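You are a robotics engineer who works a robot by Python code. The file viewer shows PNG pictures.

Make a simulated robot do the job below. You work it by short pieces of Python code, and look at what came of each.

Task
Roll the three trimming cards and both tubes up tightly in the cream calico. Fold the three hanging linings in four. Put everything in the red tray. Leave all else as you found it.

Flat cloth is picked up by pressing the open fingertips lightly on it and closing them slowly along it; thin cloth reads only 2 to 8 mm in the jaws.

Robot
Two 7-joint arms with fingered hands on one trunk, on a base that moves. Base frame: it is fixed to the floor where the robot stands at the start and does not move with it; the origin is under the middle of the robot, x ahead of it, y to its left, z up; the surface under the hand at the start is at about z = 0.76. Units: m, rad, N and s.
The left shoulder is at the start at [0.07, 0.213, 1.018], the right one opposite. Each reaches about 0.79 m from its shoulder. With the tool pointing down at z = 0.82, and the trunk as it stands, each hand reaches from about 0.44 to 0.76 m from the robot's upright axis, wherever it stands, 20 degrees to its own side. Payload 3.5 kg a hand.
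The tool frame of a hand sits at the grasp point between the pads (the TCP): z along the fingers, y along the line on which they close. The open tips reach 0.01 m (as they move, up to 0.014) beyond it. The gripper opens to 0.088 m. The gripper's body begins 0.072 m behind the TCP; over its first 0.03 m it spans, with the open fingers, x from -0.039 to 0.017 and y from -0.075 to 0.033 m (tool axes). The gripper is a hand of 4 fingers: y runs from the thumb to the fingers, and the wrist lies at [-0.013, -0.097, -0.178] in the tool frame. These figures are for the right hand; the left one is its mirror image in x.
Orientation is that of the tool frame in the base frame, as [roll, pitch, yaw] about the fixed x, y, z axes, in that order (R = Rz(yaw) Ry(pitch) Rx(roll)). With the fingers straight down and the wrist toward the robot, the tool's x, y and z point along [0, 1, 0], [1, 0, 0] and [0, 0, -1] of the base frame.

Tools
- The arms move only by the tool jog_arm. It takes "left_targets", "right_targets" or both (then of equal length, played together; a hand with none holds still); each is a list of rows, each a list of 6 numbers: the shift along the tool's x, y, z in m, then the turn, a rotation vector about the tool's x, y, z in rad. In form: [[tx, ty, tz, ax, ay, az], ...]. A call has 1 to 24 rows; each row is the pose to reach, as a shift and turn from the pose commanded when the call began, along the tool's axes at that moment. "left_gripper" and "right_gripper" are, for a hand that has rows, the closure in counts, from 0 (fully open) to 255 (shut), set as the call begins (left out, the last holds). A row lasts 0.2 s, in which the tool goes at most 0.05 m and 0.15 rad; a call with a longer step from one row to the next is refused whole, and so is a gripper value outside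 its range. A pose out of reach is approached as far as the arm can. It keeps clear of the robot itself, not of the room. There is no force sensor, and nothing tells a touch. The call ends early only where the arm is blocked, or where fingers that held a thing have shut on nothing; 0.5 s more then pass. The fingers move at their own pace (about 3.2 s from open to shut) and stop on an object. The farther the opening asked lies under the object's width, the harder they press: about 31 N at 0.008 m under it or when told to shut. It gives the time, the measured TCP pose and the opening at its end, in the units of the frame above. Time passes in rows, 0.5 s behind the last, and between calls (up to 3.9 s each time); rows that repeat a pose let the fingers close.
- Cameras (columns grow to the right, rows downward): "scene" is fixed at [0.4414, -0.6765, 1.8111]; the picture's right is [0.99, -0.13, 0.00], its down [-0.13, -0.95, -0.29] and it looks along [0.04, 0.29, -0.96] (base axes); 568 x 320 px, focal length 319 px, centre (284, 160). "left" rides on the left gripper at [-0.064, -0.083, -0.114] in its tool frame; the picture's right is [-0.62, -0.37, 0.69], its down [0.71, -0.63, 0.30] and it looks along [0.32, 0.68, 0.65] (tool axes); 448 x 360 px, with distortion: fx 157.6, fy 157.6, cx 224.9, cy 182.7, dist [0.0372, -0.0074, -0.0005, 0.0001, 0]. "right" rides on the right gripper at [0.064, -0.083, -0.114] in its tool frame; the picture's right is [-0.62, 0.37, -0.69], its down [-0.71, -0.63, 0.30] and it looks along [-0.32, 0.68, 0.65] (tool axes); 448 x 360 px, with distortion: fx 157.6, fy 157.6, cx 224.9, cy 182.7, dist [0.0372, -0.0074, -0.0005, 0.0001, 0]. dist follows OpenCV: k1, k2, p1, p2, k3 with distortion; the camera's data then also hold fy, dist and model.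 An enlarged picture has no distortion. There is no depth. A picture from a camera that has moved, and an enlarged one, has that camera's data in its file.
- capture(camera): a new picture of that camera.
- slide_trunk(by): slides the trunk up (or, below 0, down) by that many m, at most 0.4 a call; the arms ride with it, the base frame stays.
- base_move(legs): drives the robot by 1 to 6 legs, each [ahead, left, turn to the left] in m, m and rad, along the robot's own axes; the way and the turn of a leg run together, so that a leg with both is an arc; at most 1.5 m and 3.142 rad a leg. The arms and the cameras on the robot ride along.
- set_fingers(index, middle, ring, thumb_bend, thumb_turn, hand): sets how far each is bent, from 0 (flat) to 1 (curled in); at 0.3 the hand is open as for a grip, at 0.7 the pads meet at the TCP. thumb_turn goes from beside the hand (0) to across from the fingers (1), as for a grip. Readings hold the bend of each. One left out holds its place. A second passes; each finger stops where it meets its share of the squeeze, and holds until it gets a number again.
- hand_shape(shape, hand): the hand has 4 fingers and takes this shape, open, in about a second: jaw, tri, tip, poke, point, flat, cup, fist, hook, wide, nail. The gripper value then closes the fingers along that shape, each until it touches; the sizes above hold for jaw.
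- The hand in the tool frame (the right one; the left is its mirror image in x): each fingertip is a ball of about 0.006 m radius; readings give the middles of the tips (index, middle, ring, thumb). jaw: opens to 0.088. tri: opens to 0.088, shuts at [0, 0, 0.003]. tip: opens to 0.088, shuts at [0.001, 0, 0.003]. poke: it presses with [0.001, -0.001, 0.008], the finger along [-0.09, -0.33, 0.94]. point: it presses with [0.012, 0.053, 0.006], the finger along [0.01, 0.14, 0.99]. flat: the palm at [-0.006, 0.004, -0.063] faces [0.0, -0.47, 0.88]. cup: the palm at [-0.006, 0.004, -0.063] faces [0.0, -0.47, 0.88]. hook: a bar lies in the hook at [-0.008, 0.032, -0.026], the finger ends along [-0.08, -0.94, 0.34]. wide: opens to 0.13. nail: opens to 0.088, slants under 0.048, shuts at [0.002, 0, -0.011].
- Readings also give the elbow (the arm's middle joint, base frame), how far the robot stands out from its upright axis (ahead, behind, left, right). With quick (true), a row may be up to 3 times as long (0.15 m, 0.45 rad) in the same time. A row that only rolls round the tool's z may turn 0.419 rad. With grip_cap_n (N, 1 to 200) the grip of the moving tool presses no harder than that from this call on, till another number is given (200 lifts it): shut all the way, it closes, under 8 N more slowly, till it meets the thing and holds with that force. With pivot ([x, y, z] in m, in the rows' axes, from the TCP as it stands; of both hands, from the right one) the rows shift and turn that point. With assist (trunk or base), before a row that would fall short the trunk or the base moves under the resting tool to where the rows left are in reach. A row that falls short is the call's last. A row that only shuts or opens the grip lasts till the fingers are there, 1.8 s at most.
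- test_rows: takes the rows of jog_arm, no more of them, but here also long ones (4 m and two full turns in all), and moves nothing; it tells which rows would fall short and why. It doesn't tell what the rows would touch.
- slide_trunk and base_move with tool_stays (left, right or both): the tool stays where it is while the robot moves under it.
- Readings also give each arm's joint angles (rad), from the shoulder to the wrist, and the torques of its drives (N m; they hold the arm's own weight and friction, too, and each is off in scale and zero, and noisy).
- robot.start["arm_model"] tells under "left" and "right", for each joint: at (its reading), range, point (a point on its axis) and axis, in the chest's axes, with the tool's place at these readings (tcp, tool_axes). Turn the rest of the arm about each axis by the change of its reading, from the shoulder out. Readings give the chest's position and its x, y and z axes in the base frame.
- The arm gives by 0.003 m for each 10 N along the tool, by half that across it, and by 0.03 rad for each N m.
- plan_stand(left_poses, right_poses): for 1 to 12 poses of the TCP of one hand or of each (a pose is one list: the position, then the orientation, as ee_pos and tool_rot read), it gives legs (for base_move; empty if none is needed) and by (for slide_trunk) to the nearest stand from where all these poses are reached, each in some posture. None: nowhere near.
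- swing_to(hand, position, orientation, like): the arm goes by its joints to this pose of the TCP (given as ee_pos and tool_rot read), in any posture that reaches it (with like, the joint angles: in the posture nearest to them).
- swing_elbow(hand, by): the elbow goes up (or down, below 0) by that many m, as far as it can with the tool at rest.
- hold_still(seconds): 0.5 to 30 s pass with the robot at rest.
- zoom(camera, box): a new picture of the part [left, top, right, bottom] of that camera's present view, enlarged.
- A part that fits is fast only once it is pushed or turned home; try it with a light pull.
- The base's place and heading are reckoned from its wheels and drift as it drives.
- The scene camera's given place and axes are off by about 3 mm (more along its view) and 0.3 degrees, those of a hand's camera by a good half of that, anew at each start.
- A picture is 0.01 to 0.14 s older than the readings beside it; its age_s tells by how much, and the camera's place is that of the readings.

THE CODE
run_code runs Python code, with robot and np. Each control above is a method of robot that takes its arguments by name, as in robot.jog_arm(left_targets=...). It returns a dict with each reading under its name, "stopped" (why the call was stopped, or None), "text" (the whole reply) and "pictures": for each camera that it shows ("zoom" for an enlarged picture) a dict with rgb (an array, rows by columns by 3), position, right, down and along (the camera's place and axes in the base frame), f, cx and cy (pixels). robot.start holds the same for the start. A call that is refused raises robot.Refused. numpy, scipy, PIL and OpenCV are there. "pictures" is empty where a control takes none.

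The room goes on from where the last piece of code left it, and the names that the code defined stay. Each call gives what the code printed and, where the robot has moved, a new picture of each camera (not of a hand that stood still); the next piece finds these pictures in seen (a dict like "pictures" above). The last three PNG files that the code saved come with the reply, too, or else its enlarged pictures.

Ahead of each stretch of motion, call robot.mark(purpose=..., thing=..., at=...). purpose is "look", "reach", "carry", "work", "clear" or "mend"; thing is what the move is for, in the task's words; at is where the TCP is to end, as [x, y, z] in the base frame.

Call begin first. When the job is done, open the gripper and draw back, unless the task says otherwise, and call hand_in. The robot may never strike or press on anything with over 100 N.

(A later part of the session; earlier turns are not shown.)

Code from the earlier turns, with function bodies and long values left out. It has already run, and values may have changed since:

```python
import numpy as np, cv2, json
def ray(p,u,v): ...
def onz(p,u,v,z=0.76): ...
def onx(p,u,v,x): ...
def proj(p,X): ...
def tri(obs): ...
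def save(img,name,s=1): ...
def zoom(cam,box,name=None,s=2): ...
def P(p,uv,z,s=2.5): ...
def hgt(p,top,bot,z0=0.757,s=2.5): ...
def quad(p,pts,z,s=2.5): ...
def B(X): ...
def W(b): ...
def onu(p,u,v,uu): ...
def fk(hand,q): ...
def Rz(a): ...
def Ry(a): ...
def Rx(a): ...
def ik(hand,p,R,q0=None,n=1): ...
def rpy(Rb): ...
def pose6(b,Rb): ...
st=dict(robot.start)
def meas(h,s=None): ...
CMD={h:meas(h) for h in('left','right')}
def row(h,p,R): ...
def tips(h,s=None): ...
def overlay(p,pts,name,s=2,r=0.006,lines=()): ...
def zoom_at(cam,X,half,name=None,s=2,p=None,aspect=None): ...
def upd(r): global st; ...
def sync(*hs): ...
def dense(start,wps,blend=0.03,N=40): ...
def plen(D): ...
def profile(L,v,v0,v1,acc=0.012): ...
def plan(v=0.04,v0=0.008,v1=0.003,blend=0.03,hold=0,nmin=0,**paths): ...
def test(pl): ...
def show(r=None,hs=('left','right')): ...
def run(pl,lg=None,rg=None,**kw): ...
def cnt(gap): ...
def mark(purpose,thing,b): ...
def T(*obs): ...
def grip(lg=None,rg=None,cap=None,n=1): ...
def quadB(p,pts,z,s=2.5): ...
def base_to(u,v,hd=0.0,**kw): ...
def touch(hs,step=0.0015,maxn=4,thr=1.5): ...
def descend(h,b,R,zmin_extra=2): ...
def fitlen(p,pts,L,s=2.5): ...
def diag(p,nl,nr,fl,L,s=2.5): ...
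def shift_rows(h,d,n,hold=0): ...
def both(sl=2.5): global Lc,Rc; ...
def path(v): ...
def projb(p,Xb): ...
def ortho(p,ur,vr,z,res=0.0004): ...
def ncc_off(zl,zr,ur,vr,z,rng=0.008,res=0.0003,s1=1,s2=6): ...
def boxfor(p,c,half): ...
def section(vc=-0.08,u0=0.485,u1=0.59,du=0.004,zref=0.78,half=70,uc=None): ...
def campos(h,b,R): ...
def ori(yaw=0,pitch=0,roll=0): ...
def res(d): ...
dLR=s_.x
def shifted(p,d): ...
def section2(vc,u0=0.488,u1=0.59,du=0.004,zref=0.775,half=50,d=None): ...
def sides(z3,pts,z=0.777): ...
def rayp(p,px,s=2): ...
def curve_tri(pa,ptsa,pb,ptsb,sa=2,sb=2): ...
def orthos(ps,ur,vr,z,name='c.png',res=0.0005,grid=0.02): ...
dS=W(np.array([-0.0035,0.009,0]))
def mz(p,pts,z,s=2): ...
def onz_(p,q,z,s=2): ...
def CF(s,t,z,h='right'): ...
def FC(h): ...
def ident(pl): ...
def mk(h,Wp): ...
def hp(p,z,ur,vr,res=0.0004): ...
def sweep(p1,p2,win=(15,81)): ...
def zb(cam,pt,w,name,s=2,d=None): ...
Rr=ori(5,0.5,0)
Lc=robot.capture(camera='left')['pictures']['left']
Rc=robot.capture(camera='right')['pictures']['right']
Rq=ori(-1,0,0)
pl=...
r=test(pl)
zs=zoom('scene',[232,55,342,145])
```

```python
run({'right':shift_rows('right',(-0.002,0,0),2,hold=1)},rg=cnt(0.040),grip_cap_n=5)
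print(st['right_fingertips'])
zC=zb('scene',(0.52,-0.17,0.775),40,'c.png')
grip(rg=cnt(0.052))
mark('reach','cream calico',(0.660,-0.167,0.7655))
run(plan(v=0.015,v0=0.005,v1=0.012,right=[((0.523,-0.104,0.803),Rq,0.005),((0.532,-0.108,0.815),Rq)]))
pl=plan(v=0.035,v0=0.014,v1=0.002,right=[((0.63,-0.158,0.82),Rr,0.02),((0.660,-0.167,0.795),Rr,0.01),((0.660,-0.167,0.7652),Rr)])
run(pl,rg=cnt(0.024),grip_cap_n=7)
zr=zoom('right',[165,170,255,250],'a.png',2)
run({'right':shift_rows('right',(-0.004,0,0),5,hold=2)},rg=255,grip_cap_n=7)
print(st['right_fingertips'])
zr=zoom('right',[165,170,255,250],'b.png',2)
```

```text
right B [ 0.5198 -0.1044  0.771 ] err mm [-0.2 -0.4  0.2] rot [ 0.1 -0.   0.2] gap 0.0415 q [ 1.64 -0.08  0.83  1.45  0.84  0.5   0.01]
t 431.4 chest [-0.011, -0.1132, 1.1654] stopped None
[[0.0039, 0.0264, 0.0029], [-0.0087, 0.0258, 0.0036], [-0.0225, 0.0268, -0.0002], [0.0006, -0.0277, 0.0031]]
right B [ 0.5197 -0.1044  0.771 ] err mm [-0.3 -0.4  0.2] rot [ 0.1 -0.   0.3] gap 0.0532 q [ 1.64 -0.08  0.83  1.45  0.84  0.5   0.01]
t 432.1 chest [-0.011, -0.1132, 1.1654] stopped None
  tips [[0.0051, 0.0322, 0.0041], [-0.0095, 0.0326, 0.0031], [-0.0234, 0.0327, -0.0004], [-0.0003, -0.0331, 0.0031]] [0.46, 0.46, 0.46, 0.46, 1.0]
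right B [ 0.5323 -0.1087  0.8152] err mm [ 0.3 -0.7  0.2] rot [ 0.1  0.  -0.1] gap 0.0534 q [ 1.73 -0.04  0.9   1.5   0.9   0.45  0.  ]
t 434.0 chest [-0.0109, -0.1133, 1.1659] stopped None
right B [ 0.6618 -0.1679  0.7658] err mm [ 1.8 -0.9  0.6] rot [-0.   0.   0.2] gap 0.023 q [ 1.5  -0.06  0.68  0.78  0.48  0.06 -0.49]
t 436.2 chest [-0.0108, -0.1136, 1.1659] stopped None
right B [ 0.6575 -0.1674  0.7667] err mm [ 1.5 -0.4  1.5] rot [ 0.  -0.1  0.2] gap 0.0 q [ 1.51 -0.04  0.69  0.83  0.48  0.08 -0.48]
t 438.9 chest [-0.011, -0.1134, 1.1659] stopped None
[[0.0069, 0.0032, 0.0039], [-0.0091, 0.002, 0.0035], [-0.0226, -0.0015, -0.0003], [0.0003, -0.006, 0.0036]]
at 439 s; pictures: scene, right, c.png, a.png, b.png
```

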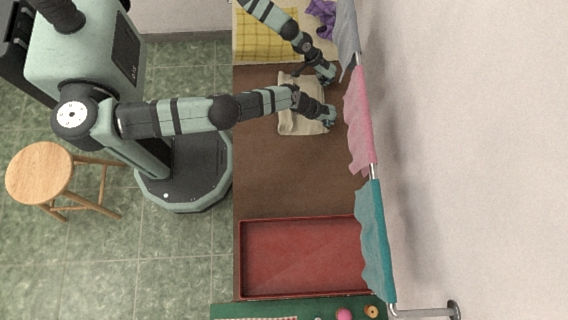

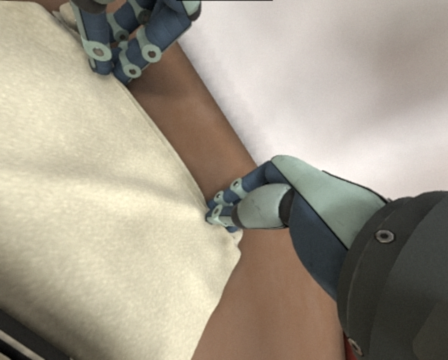

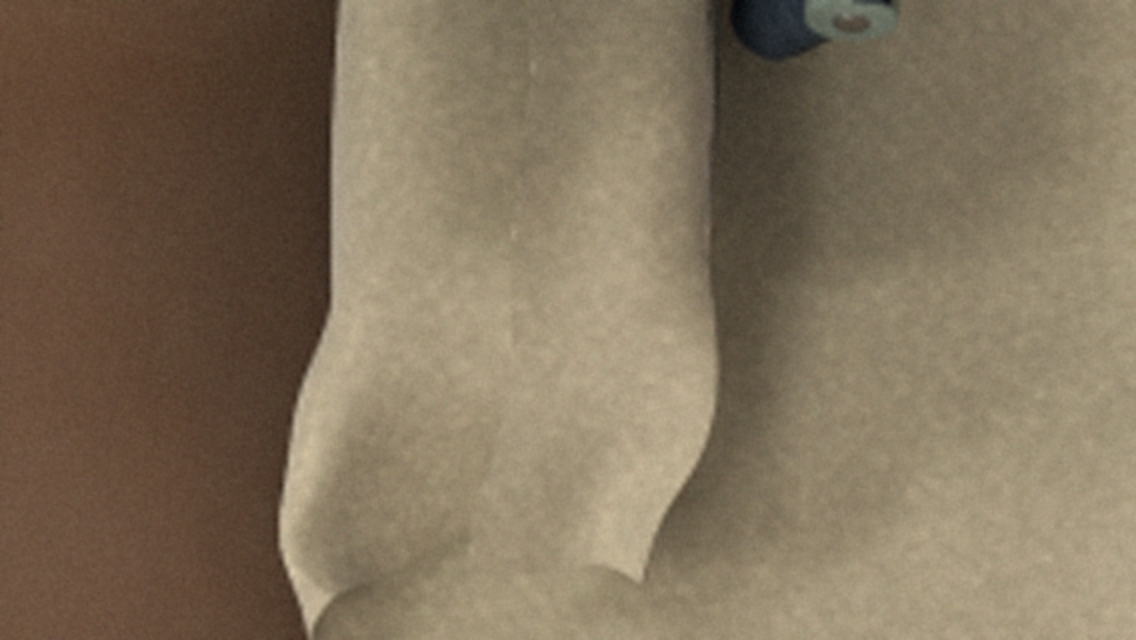

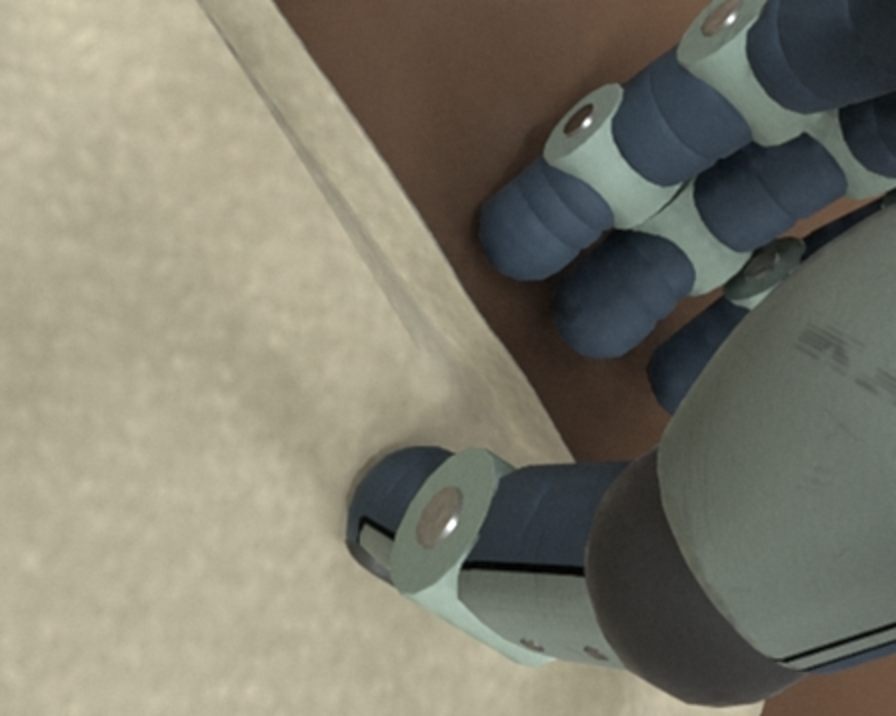

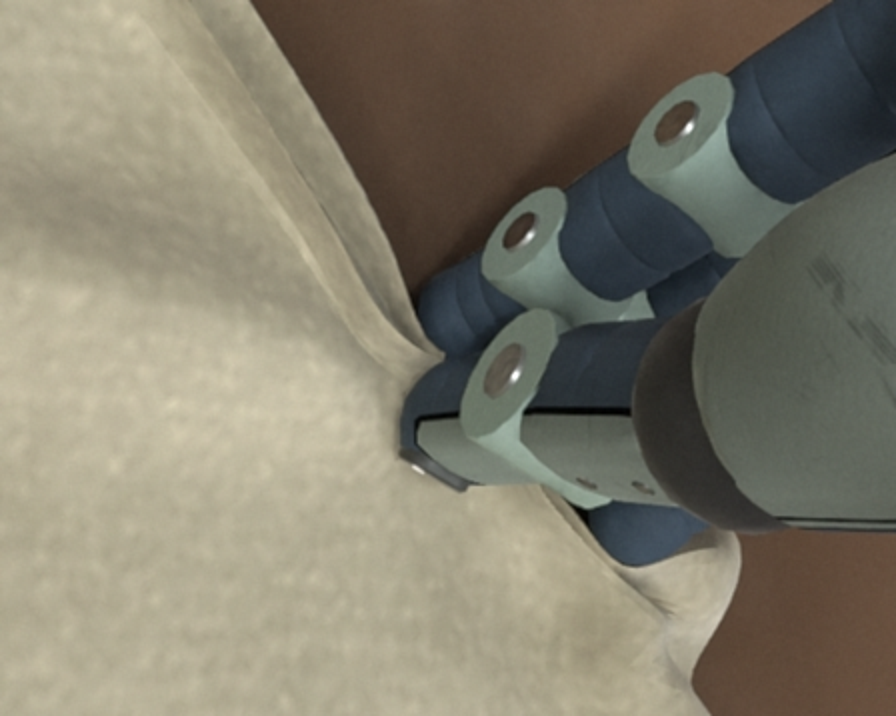

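```python
both();zs=zoom('scene',[232,55,342,145])
orthos([shifted(zs,dS),Rc],(0.46,0.70),(-0.25,0.05),0.78,res=0.0004,grid=0.01)
zB=zoom('right',[0,260,125,360],'b.png',2)
```

```text
at 439 s; pictures: a.png, c.png, b.png
```

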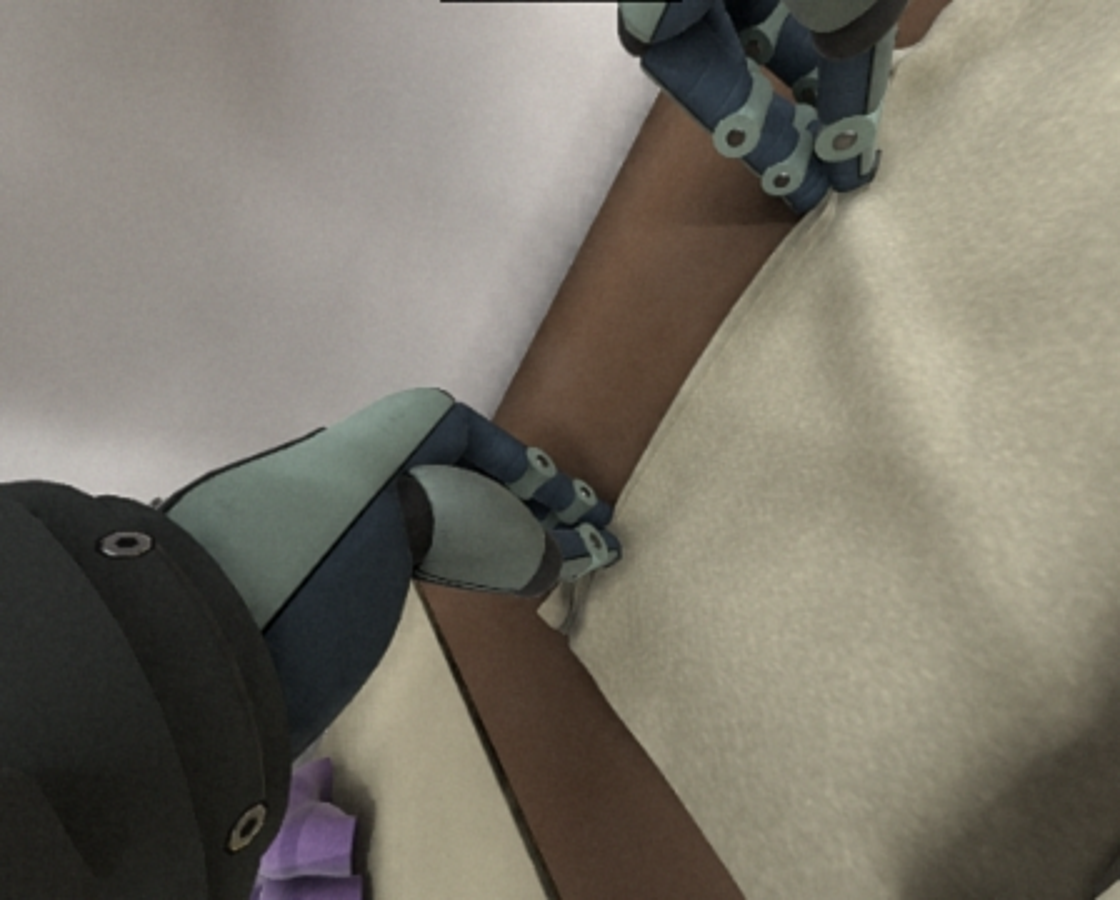

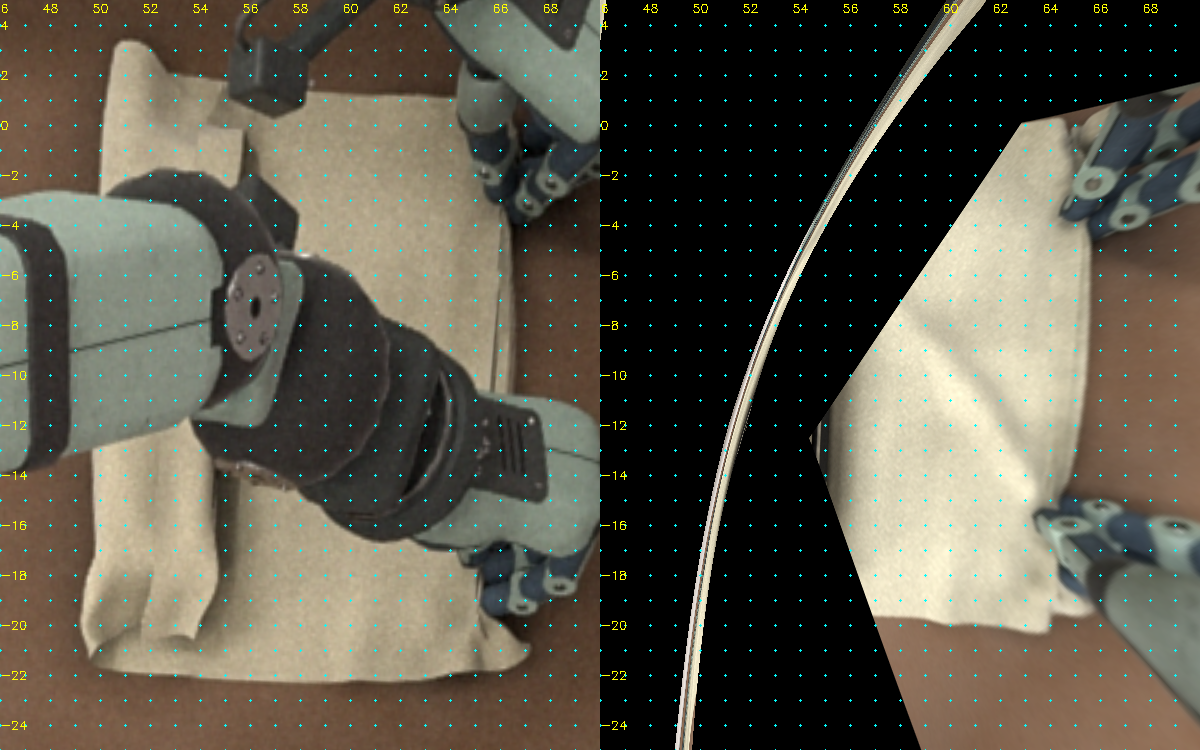

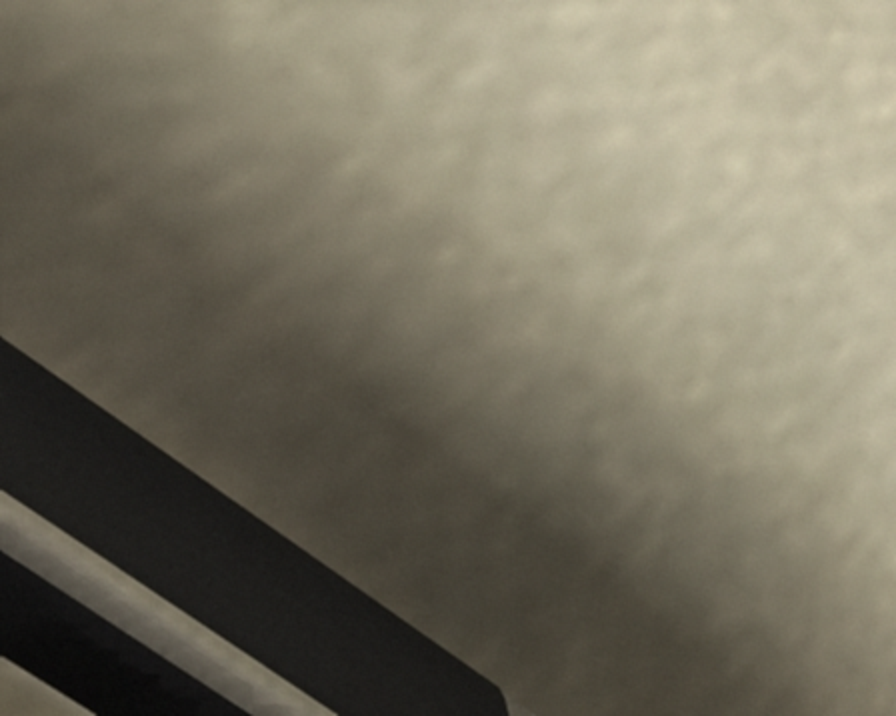

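```python
yc=np.radians(-2);nC=np.array([np.cos(yc),np.sin(yc),0]);tC=np.array([-np.sin(yc),np.cos(yc),0]);sF=float(np.array([0.549,-0.10,0])@nC)
print(FC('left'),FC('right'))
tl=FC('left')[1];tr=FC('right')[1]
LW=[(0.101,tl,0.818,-19,0),(0.058,tl,0.861,-18,4),(0,tl,0.877,-17,8),(-0.044,tl,0.866,-16,13),(-0.074,tl,0.834,-15,18),(-0.083,tl,0.799,-15,22),(-0.078,tl,0.780,-15,22)]
RW=[(0.094,tr,0.814,5,0),(0.054,tr,0.853,6,4),(0,tr,0.868,7,8),(-0.0395,tr,0.858,8,13),(-0.067,tr,0.83,9,18),(-0.075,tr,0.798,9,22),(-0.071,tr,0.780,9,22)]
pl=plan(v=0.022,v0=0.006,v1=0.004,left=mk('left',LW),right=mk('right',RW))
r=test(pl);print(r['text'][:400],len(pl['left']))
if 'every row' in r['text']:
    mark('work','cream calico',CF(-0.071,tr,0.78))
    run(pl)
    print(st['left_fingertips'],st['right_fingertips'])
    both();zs=zoom('scene',[232,55,342,145]);orthos([shifted(zs,dS)],(0.42,0.62),(-0.25,0.07),0.778,res=0.0004,grid=0.01)
```

```text
[0.1197 0.004  0.7712] [ 0.1108 -0.1444  0.7667]
16 rows: every row is in reach
every row is in reach
left fingertips at the last pose, as now bent (base frame): [[0.472, -0.053, 0.773], [0.476, -0.04, 0.772], [0.478, -0.025, 0.775], [0.465, -0.045, 0.77]]
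right fingertips at the last pose, as now bent (base frame): [[0.464, -0.196, 0.777], [0.464, -0.211, 0.777], [0.46, -0.225, 0.779], [0.456, -0.202, 0.774]] 16
left B [ 0.4713 -0.0067  0.7758] err mm [-1.5  0.  -0.1] rot [-0.1 -0.2  0.2] gap 0.0 q [ 1.59  0.35  0.32  1.96 -0.73  1.1  -1.29]
right B [ 0.4764 -0.1618  0.7799] err mm [ 0.5 -0.7 -0.1] rot [-0.   0.2 -0. ] gap 0.0 q [1.65 0.03 0.59 1.91 0.6  1.23 0.  ]
t 442.5 chest [-0.0111, -0.113, 1.1654] stopped None
[[-0.0052, 0.0031, 0.0035], [0.0093, 0.0008, 0.0044], [0.0233, -0.0003, 0.0004], [0.0, -0.0071, 0.0036]] [[0.0069, 0.0032, 0.0039], [-0.0091, 0.002, 0.0035], [-0.0226, -0.0015, -0.0003], [0.0003, -0.006, 0.0036]]
at 443 s; pictures: scene, right, left, a.png, b.png, c.png
```

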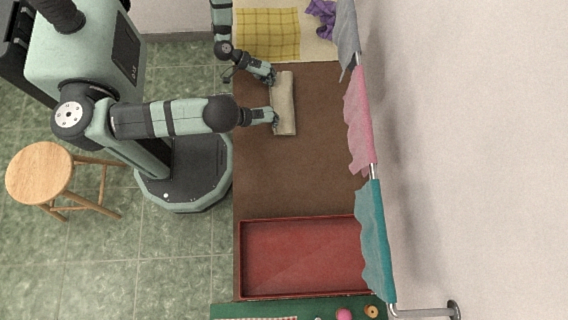

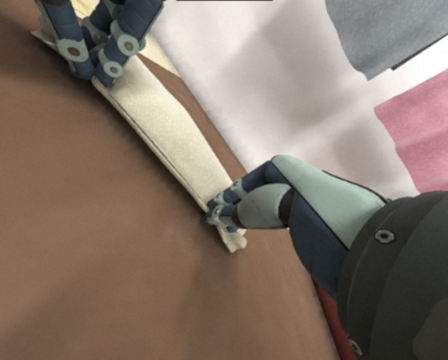

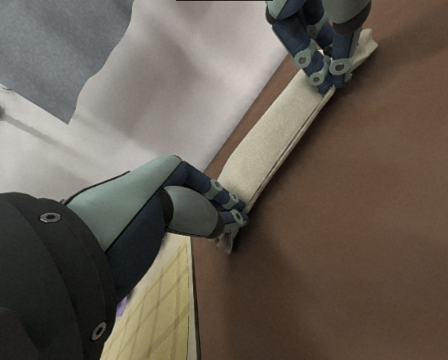

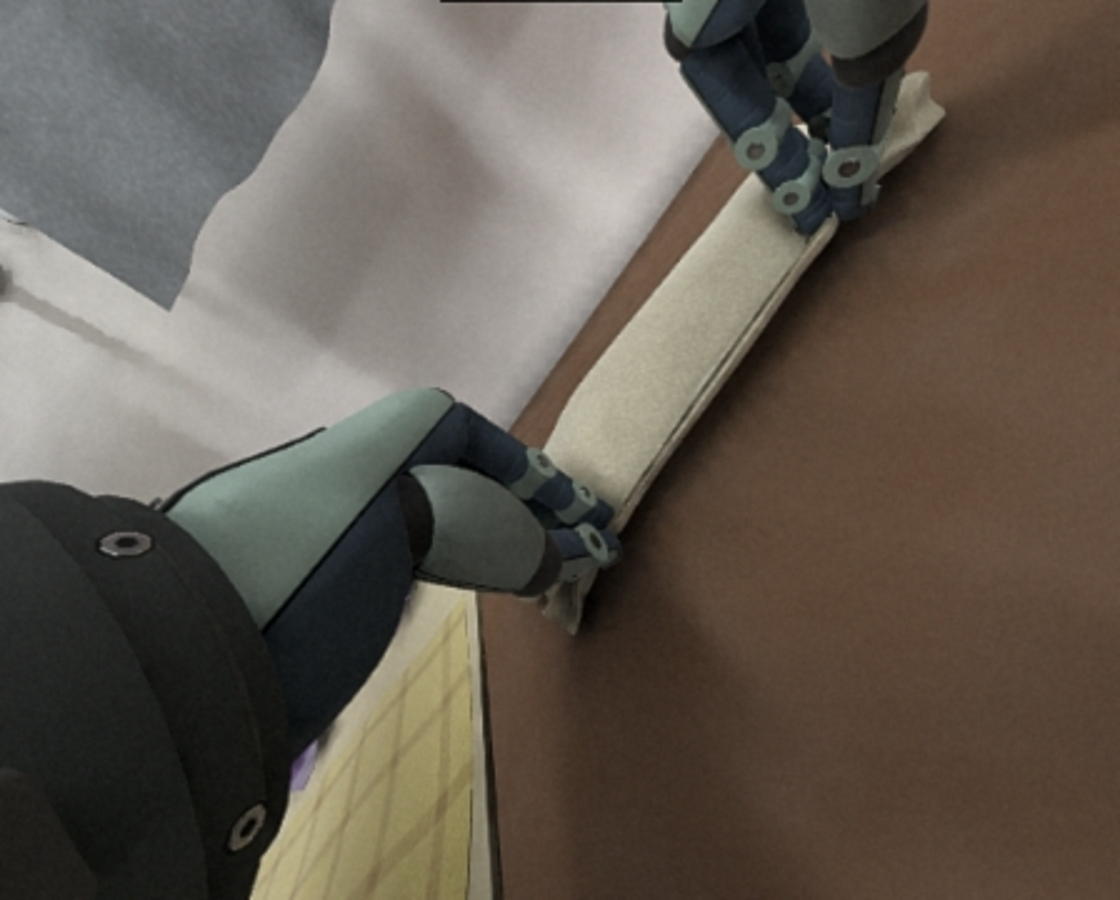

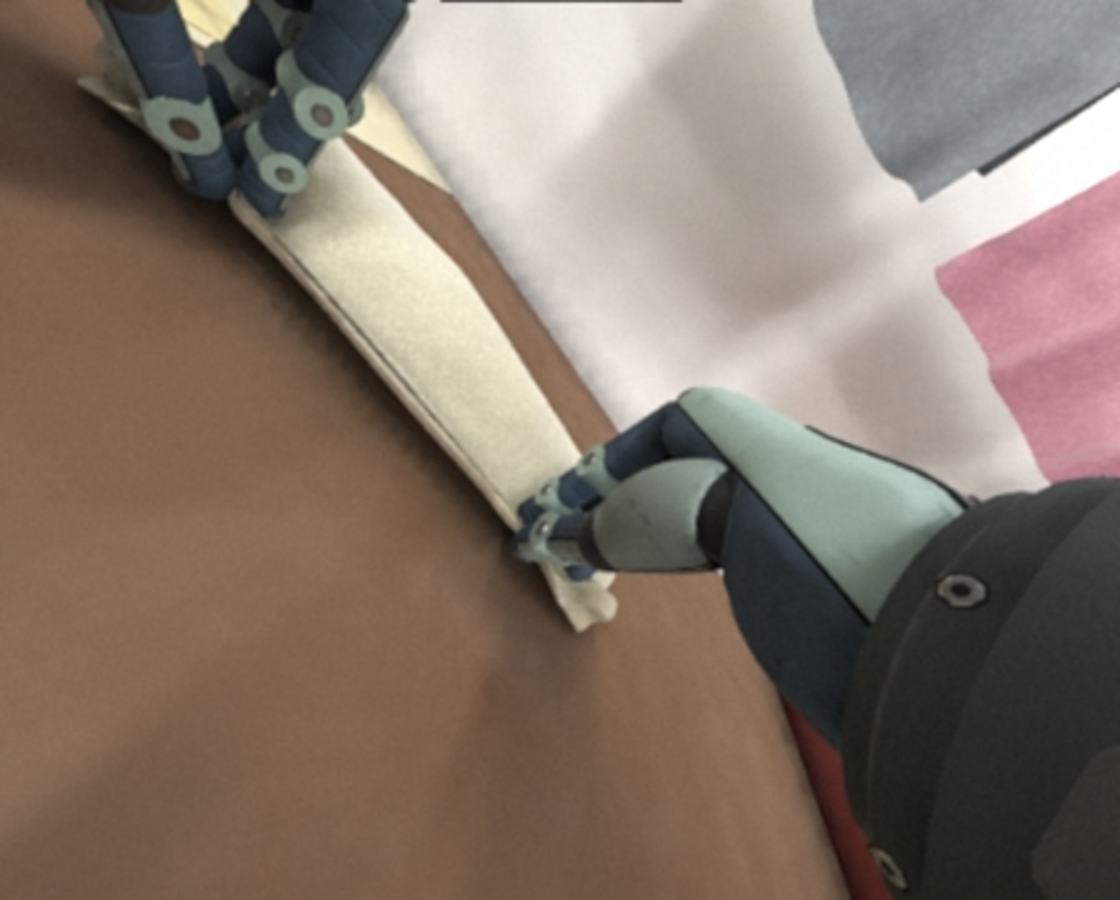

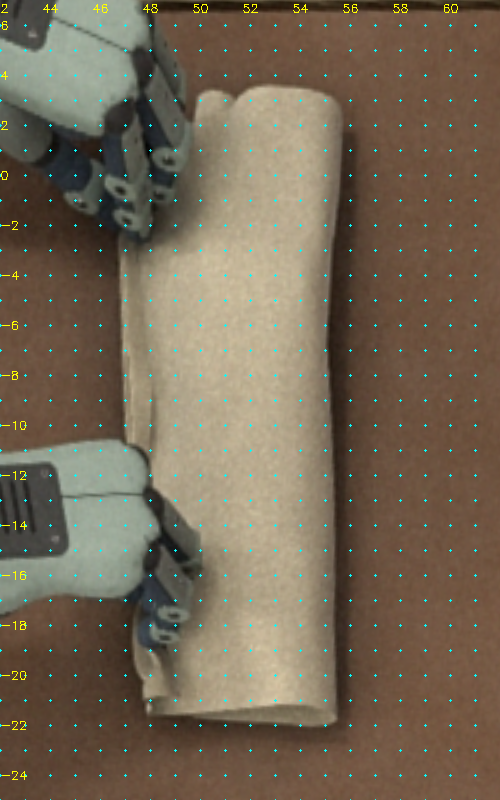

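```python
Rq=ori(0,-10,0)
pC=np.array(CF(-0.023,-0.072,0.803))
pl=plan(v=0.025,v0=0.005,v1=0.005,left=[((0.464,-0.002,0.805),ori(-15,20,0),0.01),((0.45,0.07,0.87),ori(-15,15,0))],
        right=[((0.470,-0.162,0.808),ori(9,20,0),0.01),((0.495,-0.13,0.83),ori(4,5,0),0.02),((pC[0],pC[1],0.822),Rq,0.01),(tuple(pC),Rq)])
r=test(pl);print(r['text'][:300],len(pl['right']))
if 'every row' in r['text']:
    mark('reach','cream calico roll',tuple(pC))
    grip(lg=cnt(0.015),rg=cnt(0.015))
    run(pl,rg=cnt(0.066))
    both();zs=zoom('scene',[232,55,342,145]);orthos([shifted(zs,dS),Rc,shifted(Lc,dLR)],(0.42,0.60),(-0.25,0.07),0.785,res=0.0004,grid=0.01)
```

```text
10 rows: every row is in reach
every row is in reach
left fingertips at the last pose, as now bent (base frame): [[0.456, 0.025, 0.867], [0.459, 0.039, 0.866], [0.461, 0.053, 0.87], [0.448, 0.033, 0.865]]
right fingertips at the last pose, as now bent (base frame): [[0.519, -0.13, 0.799], [0.517, -0.145, 0.799], [0.513, -0.159, 0 10
left B [ 0.4728 -0.0065  0.7756] err mm [ 0.   0.2 -0.3] rot [ 0.  -0.3  0.1] gap 0.0146 q [ 1.59  0.35  0.32  1.96 -0.72  1.09 -1.28]
right B [ 0.4763 -0.1622  0.7802] err mm [ 0.5 -1.1  0.2] rot [-0.   0.2 -0. ] gap 0.0155 q [1.66 0.03 0.59 1.91 0.6  1.23 0.  ]
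t 444.3 chest [-0.0113, -0.1132, 1.1654] stopped None
  tips [[-0.0057, 0.0137, 0.0038], [0.0088, 0.0147, 0.0028], [0.0236, 0.0138, 0.0001], [0.0009, -0.0138, 0.0022]] [0.63, 0.63, 0.63, 0.63, 1.0]
  tips [[0.0048, 0.0127, 0.0033], [-0.009, 0.0146, 0.0037], [-0.0234, 0.0143, -0.0004], [-0.0001, -0.0145, 0.0013]] [0.63, 0.63, 0.63, 0.62, 1.0]
left B [0.4495 0.0693 0.8697] err mm [-0.5 -0.7 -0.3] rot [ 0.3 -0.2  0.3] gap 0.0146 q [ 2.09  0.69  0.24  2.31 -0.25  0.87 -1.1 ]
right B [ 0.5265 -0.0907  0.8026] err mm [ 0.1 -0.2 -0.4] rot [0.2 0.  0. ] gap 0.0687 q [ 1.64 -0.04  1.01  1.31  0.95  0.26 -0.18]
t 446.8 chest [-0.0112, -0.1127, 1.1654] stopped None
at 447 s; pictures: scene, right, left, a.png, b.png, c.png
```

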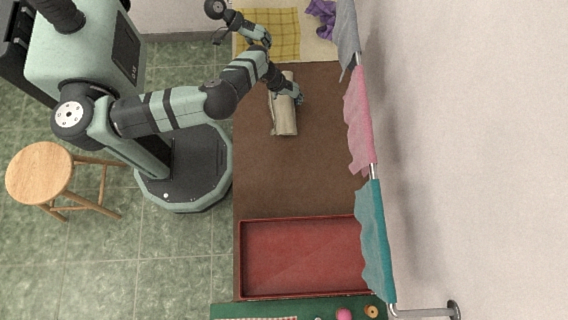

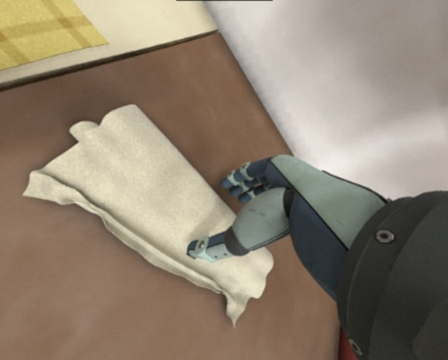

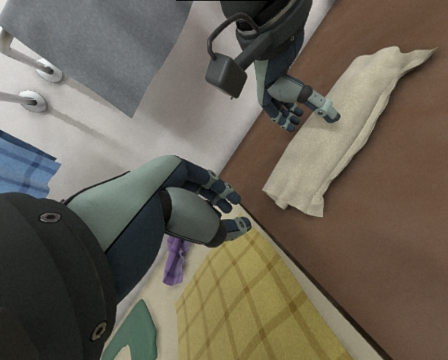

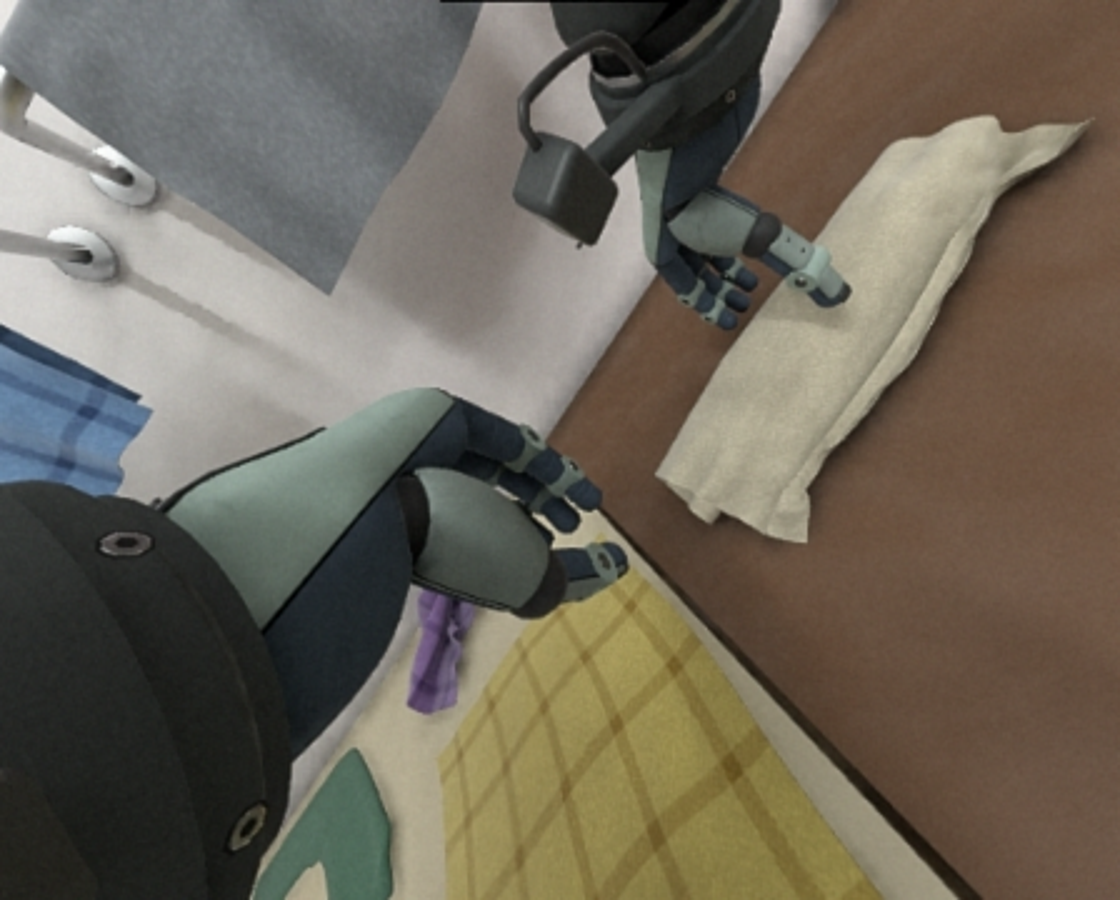

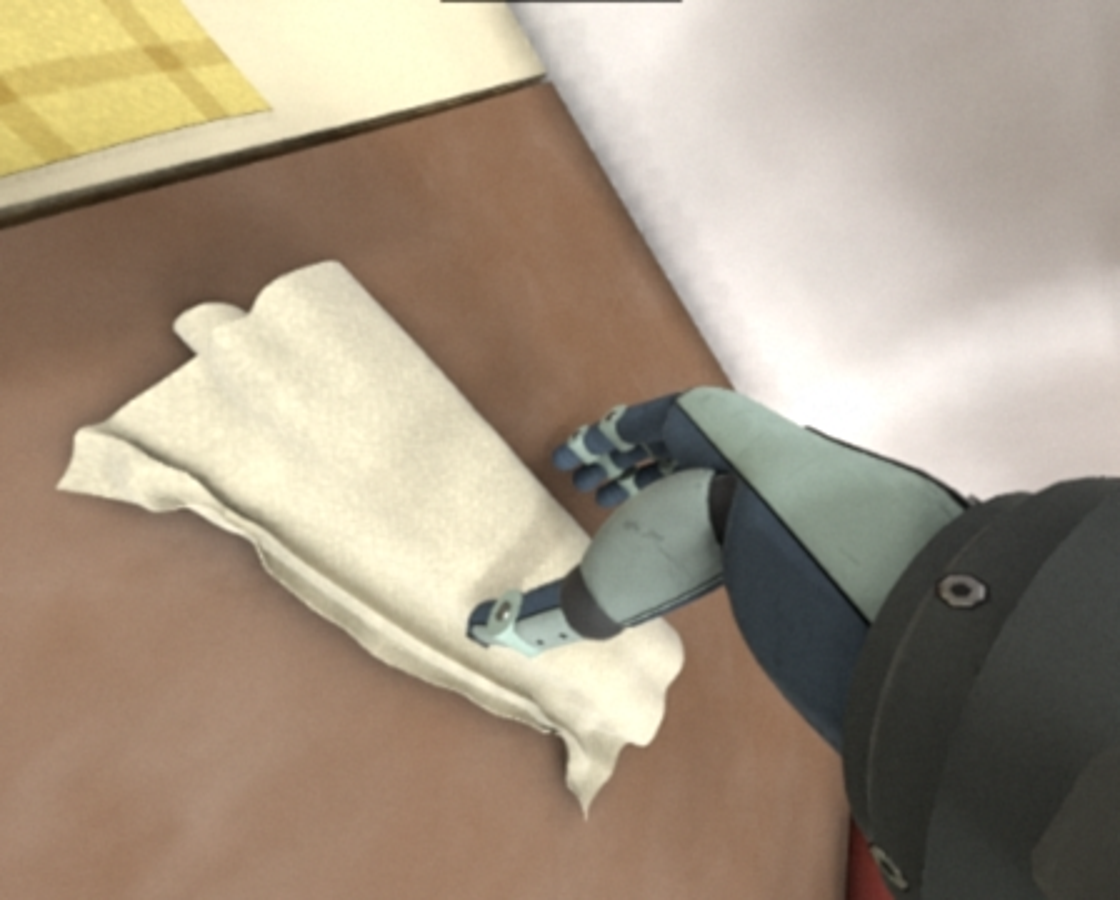

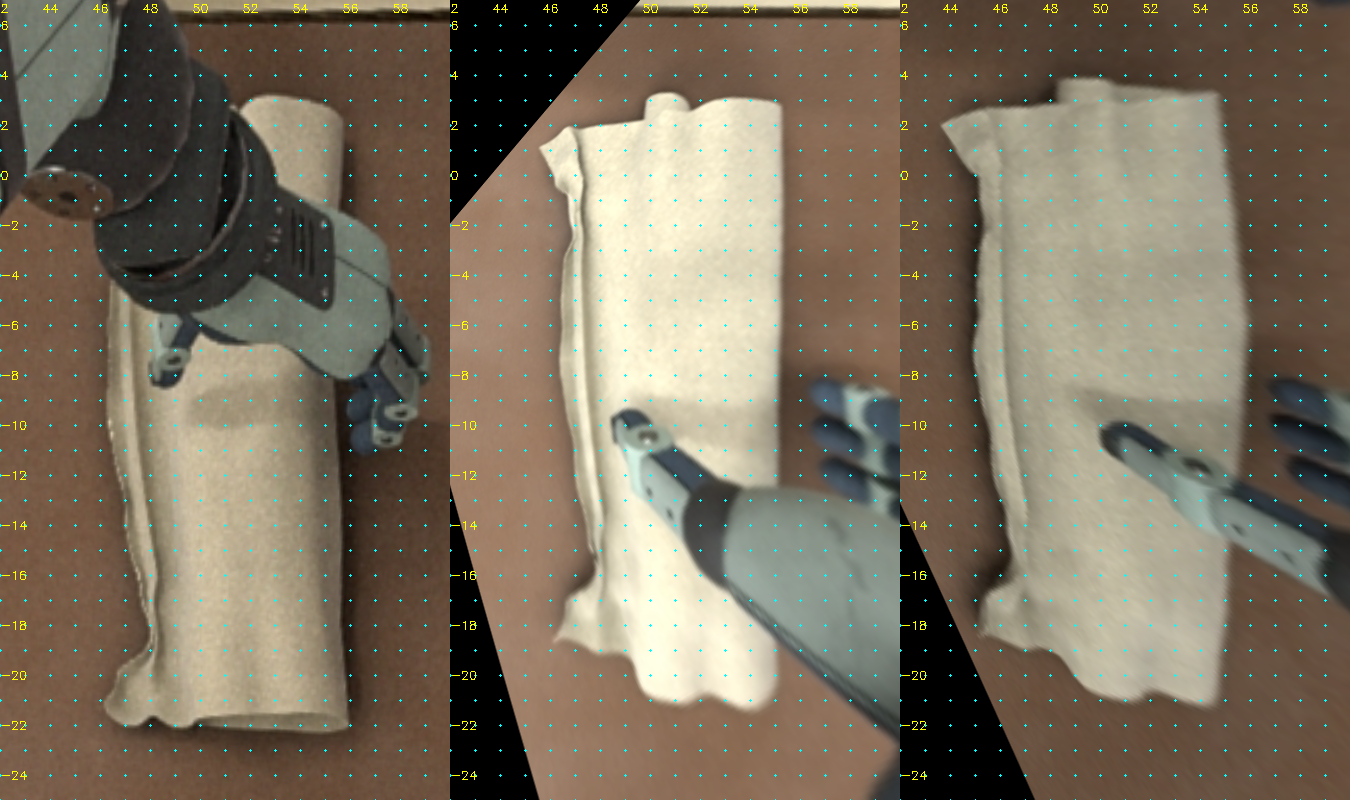

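```python
Rq=ori(1,-6,0)
mark('reach','cream calico roll',(0.525,-0.091,0.779))
run(plan(v=0.008,v0=0.006,v1=0.003,right=[((0.526,-0.091,0.7785),Rq)]))
run({'right':shift_rows('right',(-0.001,0,0),4,hold=5)},rg=255,grip_cap_n=3)
print(st['right_fingertips'])
both();zs=zoom('scene',[232,55,342,145]);orthos([shifted(zs,dS),Rc,shifted(Lc,dLR)],(0.42,0.60),(-0.25,0.07),0.785,res=0.0004,grid=0.01)
```

```text
right B [ 0.5267 -0.0912  0.7787] err mm [ 0.7 -0.2  0.2] rot [-0.   0.1 -0.1] gap 0.0687 q [ 1.6  -0.06  0.96  1.32  0.89  0.37 -0.17]
t 448.0 chest [-0.0111, -0.1124, 1.1654] stopped None
right B [ 0.5253 -0.0912  0.7788] err mm [ 0.3 -0.2  0.3] rot [-0.   0.1 -0.1] gap 0.0405 q [ 1.6  -0.06  0.96  1.33  0.89  0.37 -0.17]
t 452.6 chest [-0.0114, -0.1124, 1.1654] stopped None
[[0.0051, 0.0185, 0.0042], [-0.0097, 0.0187, 0.0035], [-0.0247, 0.0146, 0.001], [0.0016, -0.0374, 0.0021]]
at 454 s; pictures: scene, right, a.png, b.png, c.png
```

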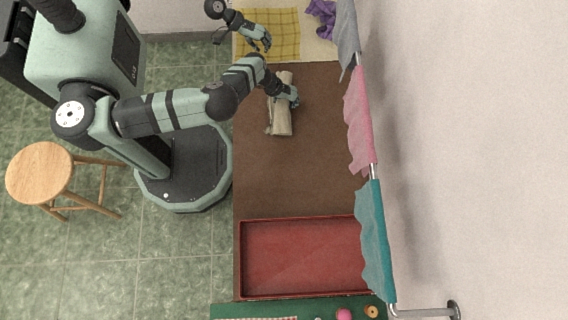

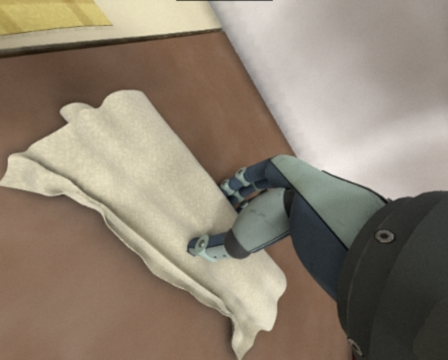

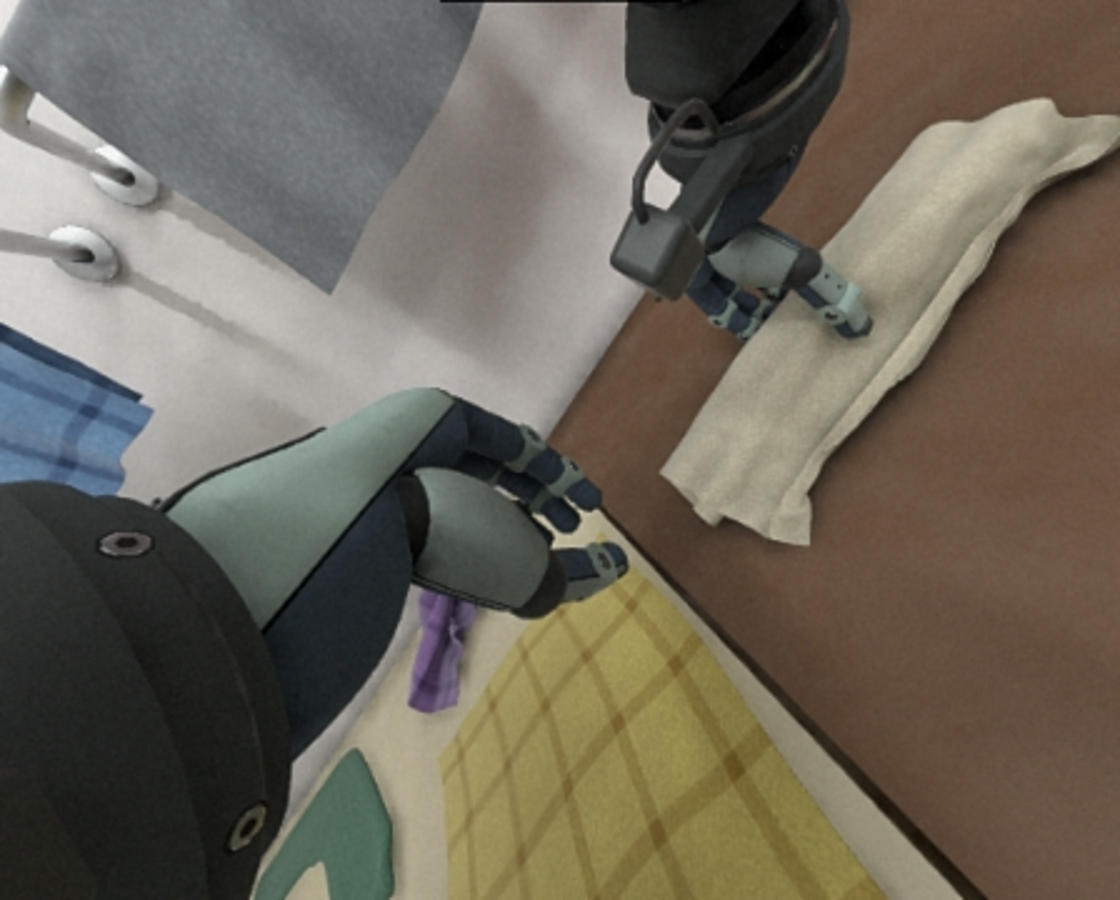

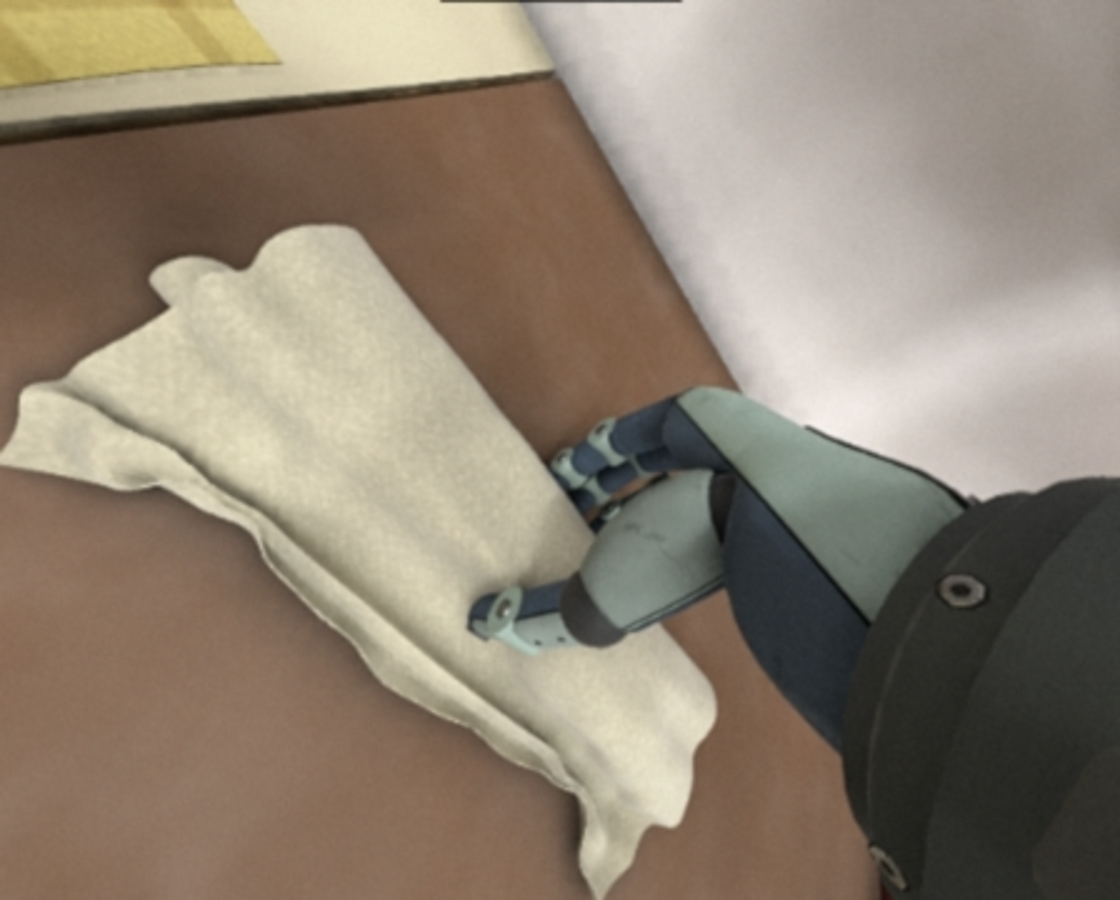

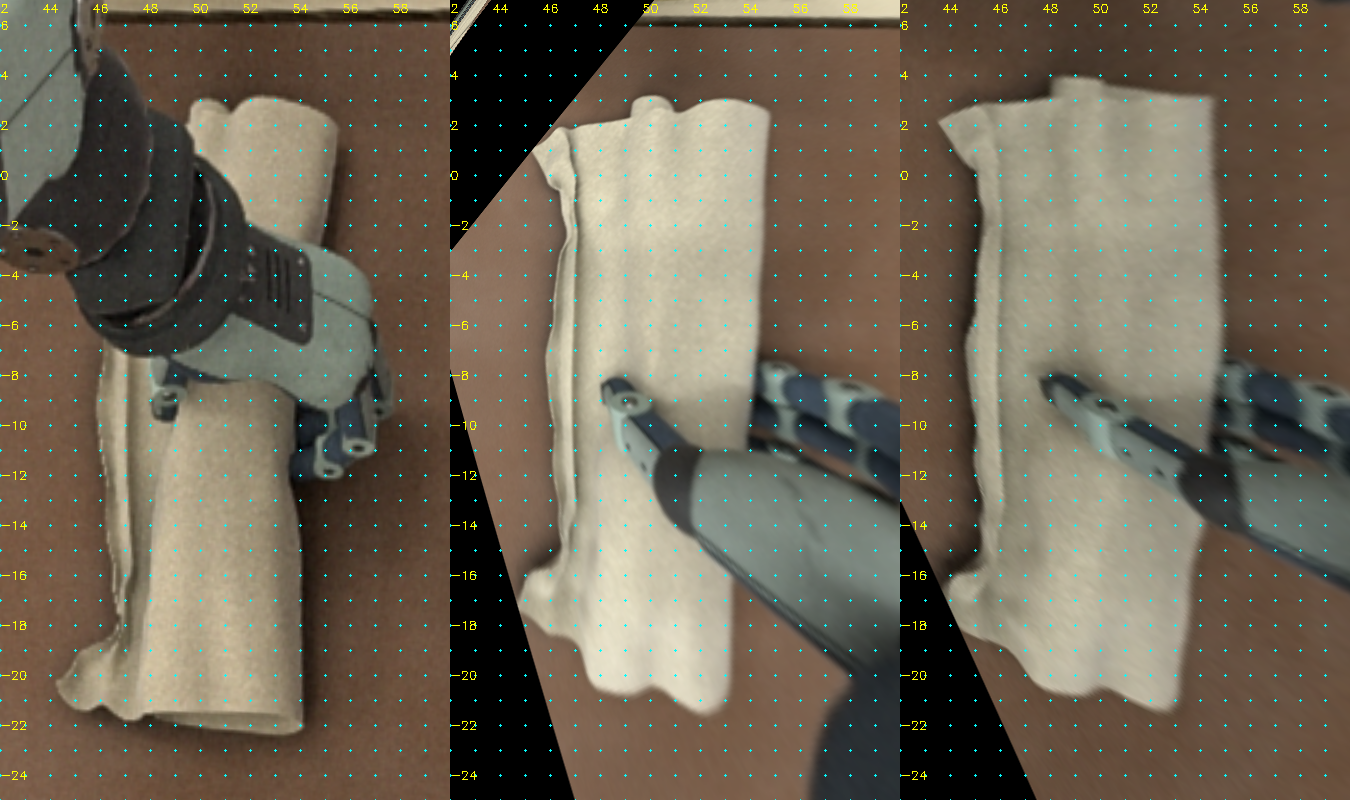

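```python
p0,R0=CMD['right'];piv=np.array([0,0.0186,0.0035]);c=p0+R0@piv
rows=[]
for a in np.linspace(-6,6,7)[1:]:
    R=ori(1,a,0);rows.append((c-R@piv,R))
mark('work','cream calico roll',tuple(B(rows[-1][0])))
run({'right':rows})
print(st['right_fingertips'])
grip(rg=255,cap=7)
both();zs=zoom('scene',[232,55,342,145]);orthos([shifted(zs,dS),Rc,shifted(Lc,dLR)],(0.42,0.60),(-0.25,0.07),0.785,res=0.0004,grid=0.01)
```

```text
right B [ 0.5244 -0.0922  0.7767] err mm [0.  0.4 2.1] rot [ 0.4 -0.1 -0.1] gap 0.0389 q [ 1.6  -0.02  0.87  1.5   0.76  0.68 -0.16]
t 455.3 chest [-0.0119, -0.1124, 1.1655] stopped None
[[0.0062, 0.0174, 0.0041], [-0.0097, 0.0187, 0.0035], [-0.0227, 0.0155, 0.0014], [0.0002, -0.0365, 0.0017]]
right B [ 0.5244 -0.0921  0.777 ] err mm [0.  0.5 2.4] rot [ 0.4 -0.1 -0.1] gap 0.0366 q [ 1.6  -0.02  0.87  1.5   0.76  0.68 -0.16]
t 456.0 chest [-0.012, -0.1123, 1.1655] stopped None
  tips [[0.0062, 0.0174, 0.0041], [-0.0086, 0.017, 0.0026], [-0.023, 0.0161, -0.0005], [0.0017, -0.038, 0.0013]] [0.58, 0.6, 0.62, 0.47, 0.99]
at 457 s; pictures: scene, right, a.png, b.png, c.png
```

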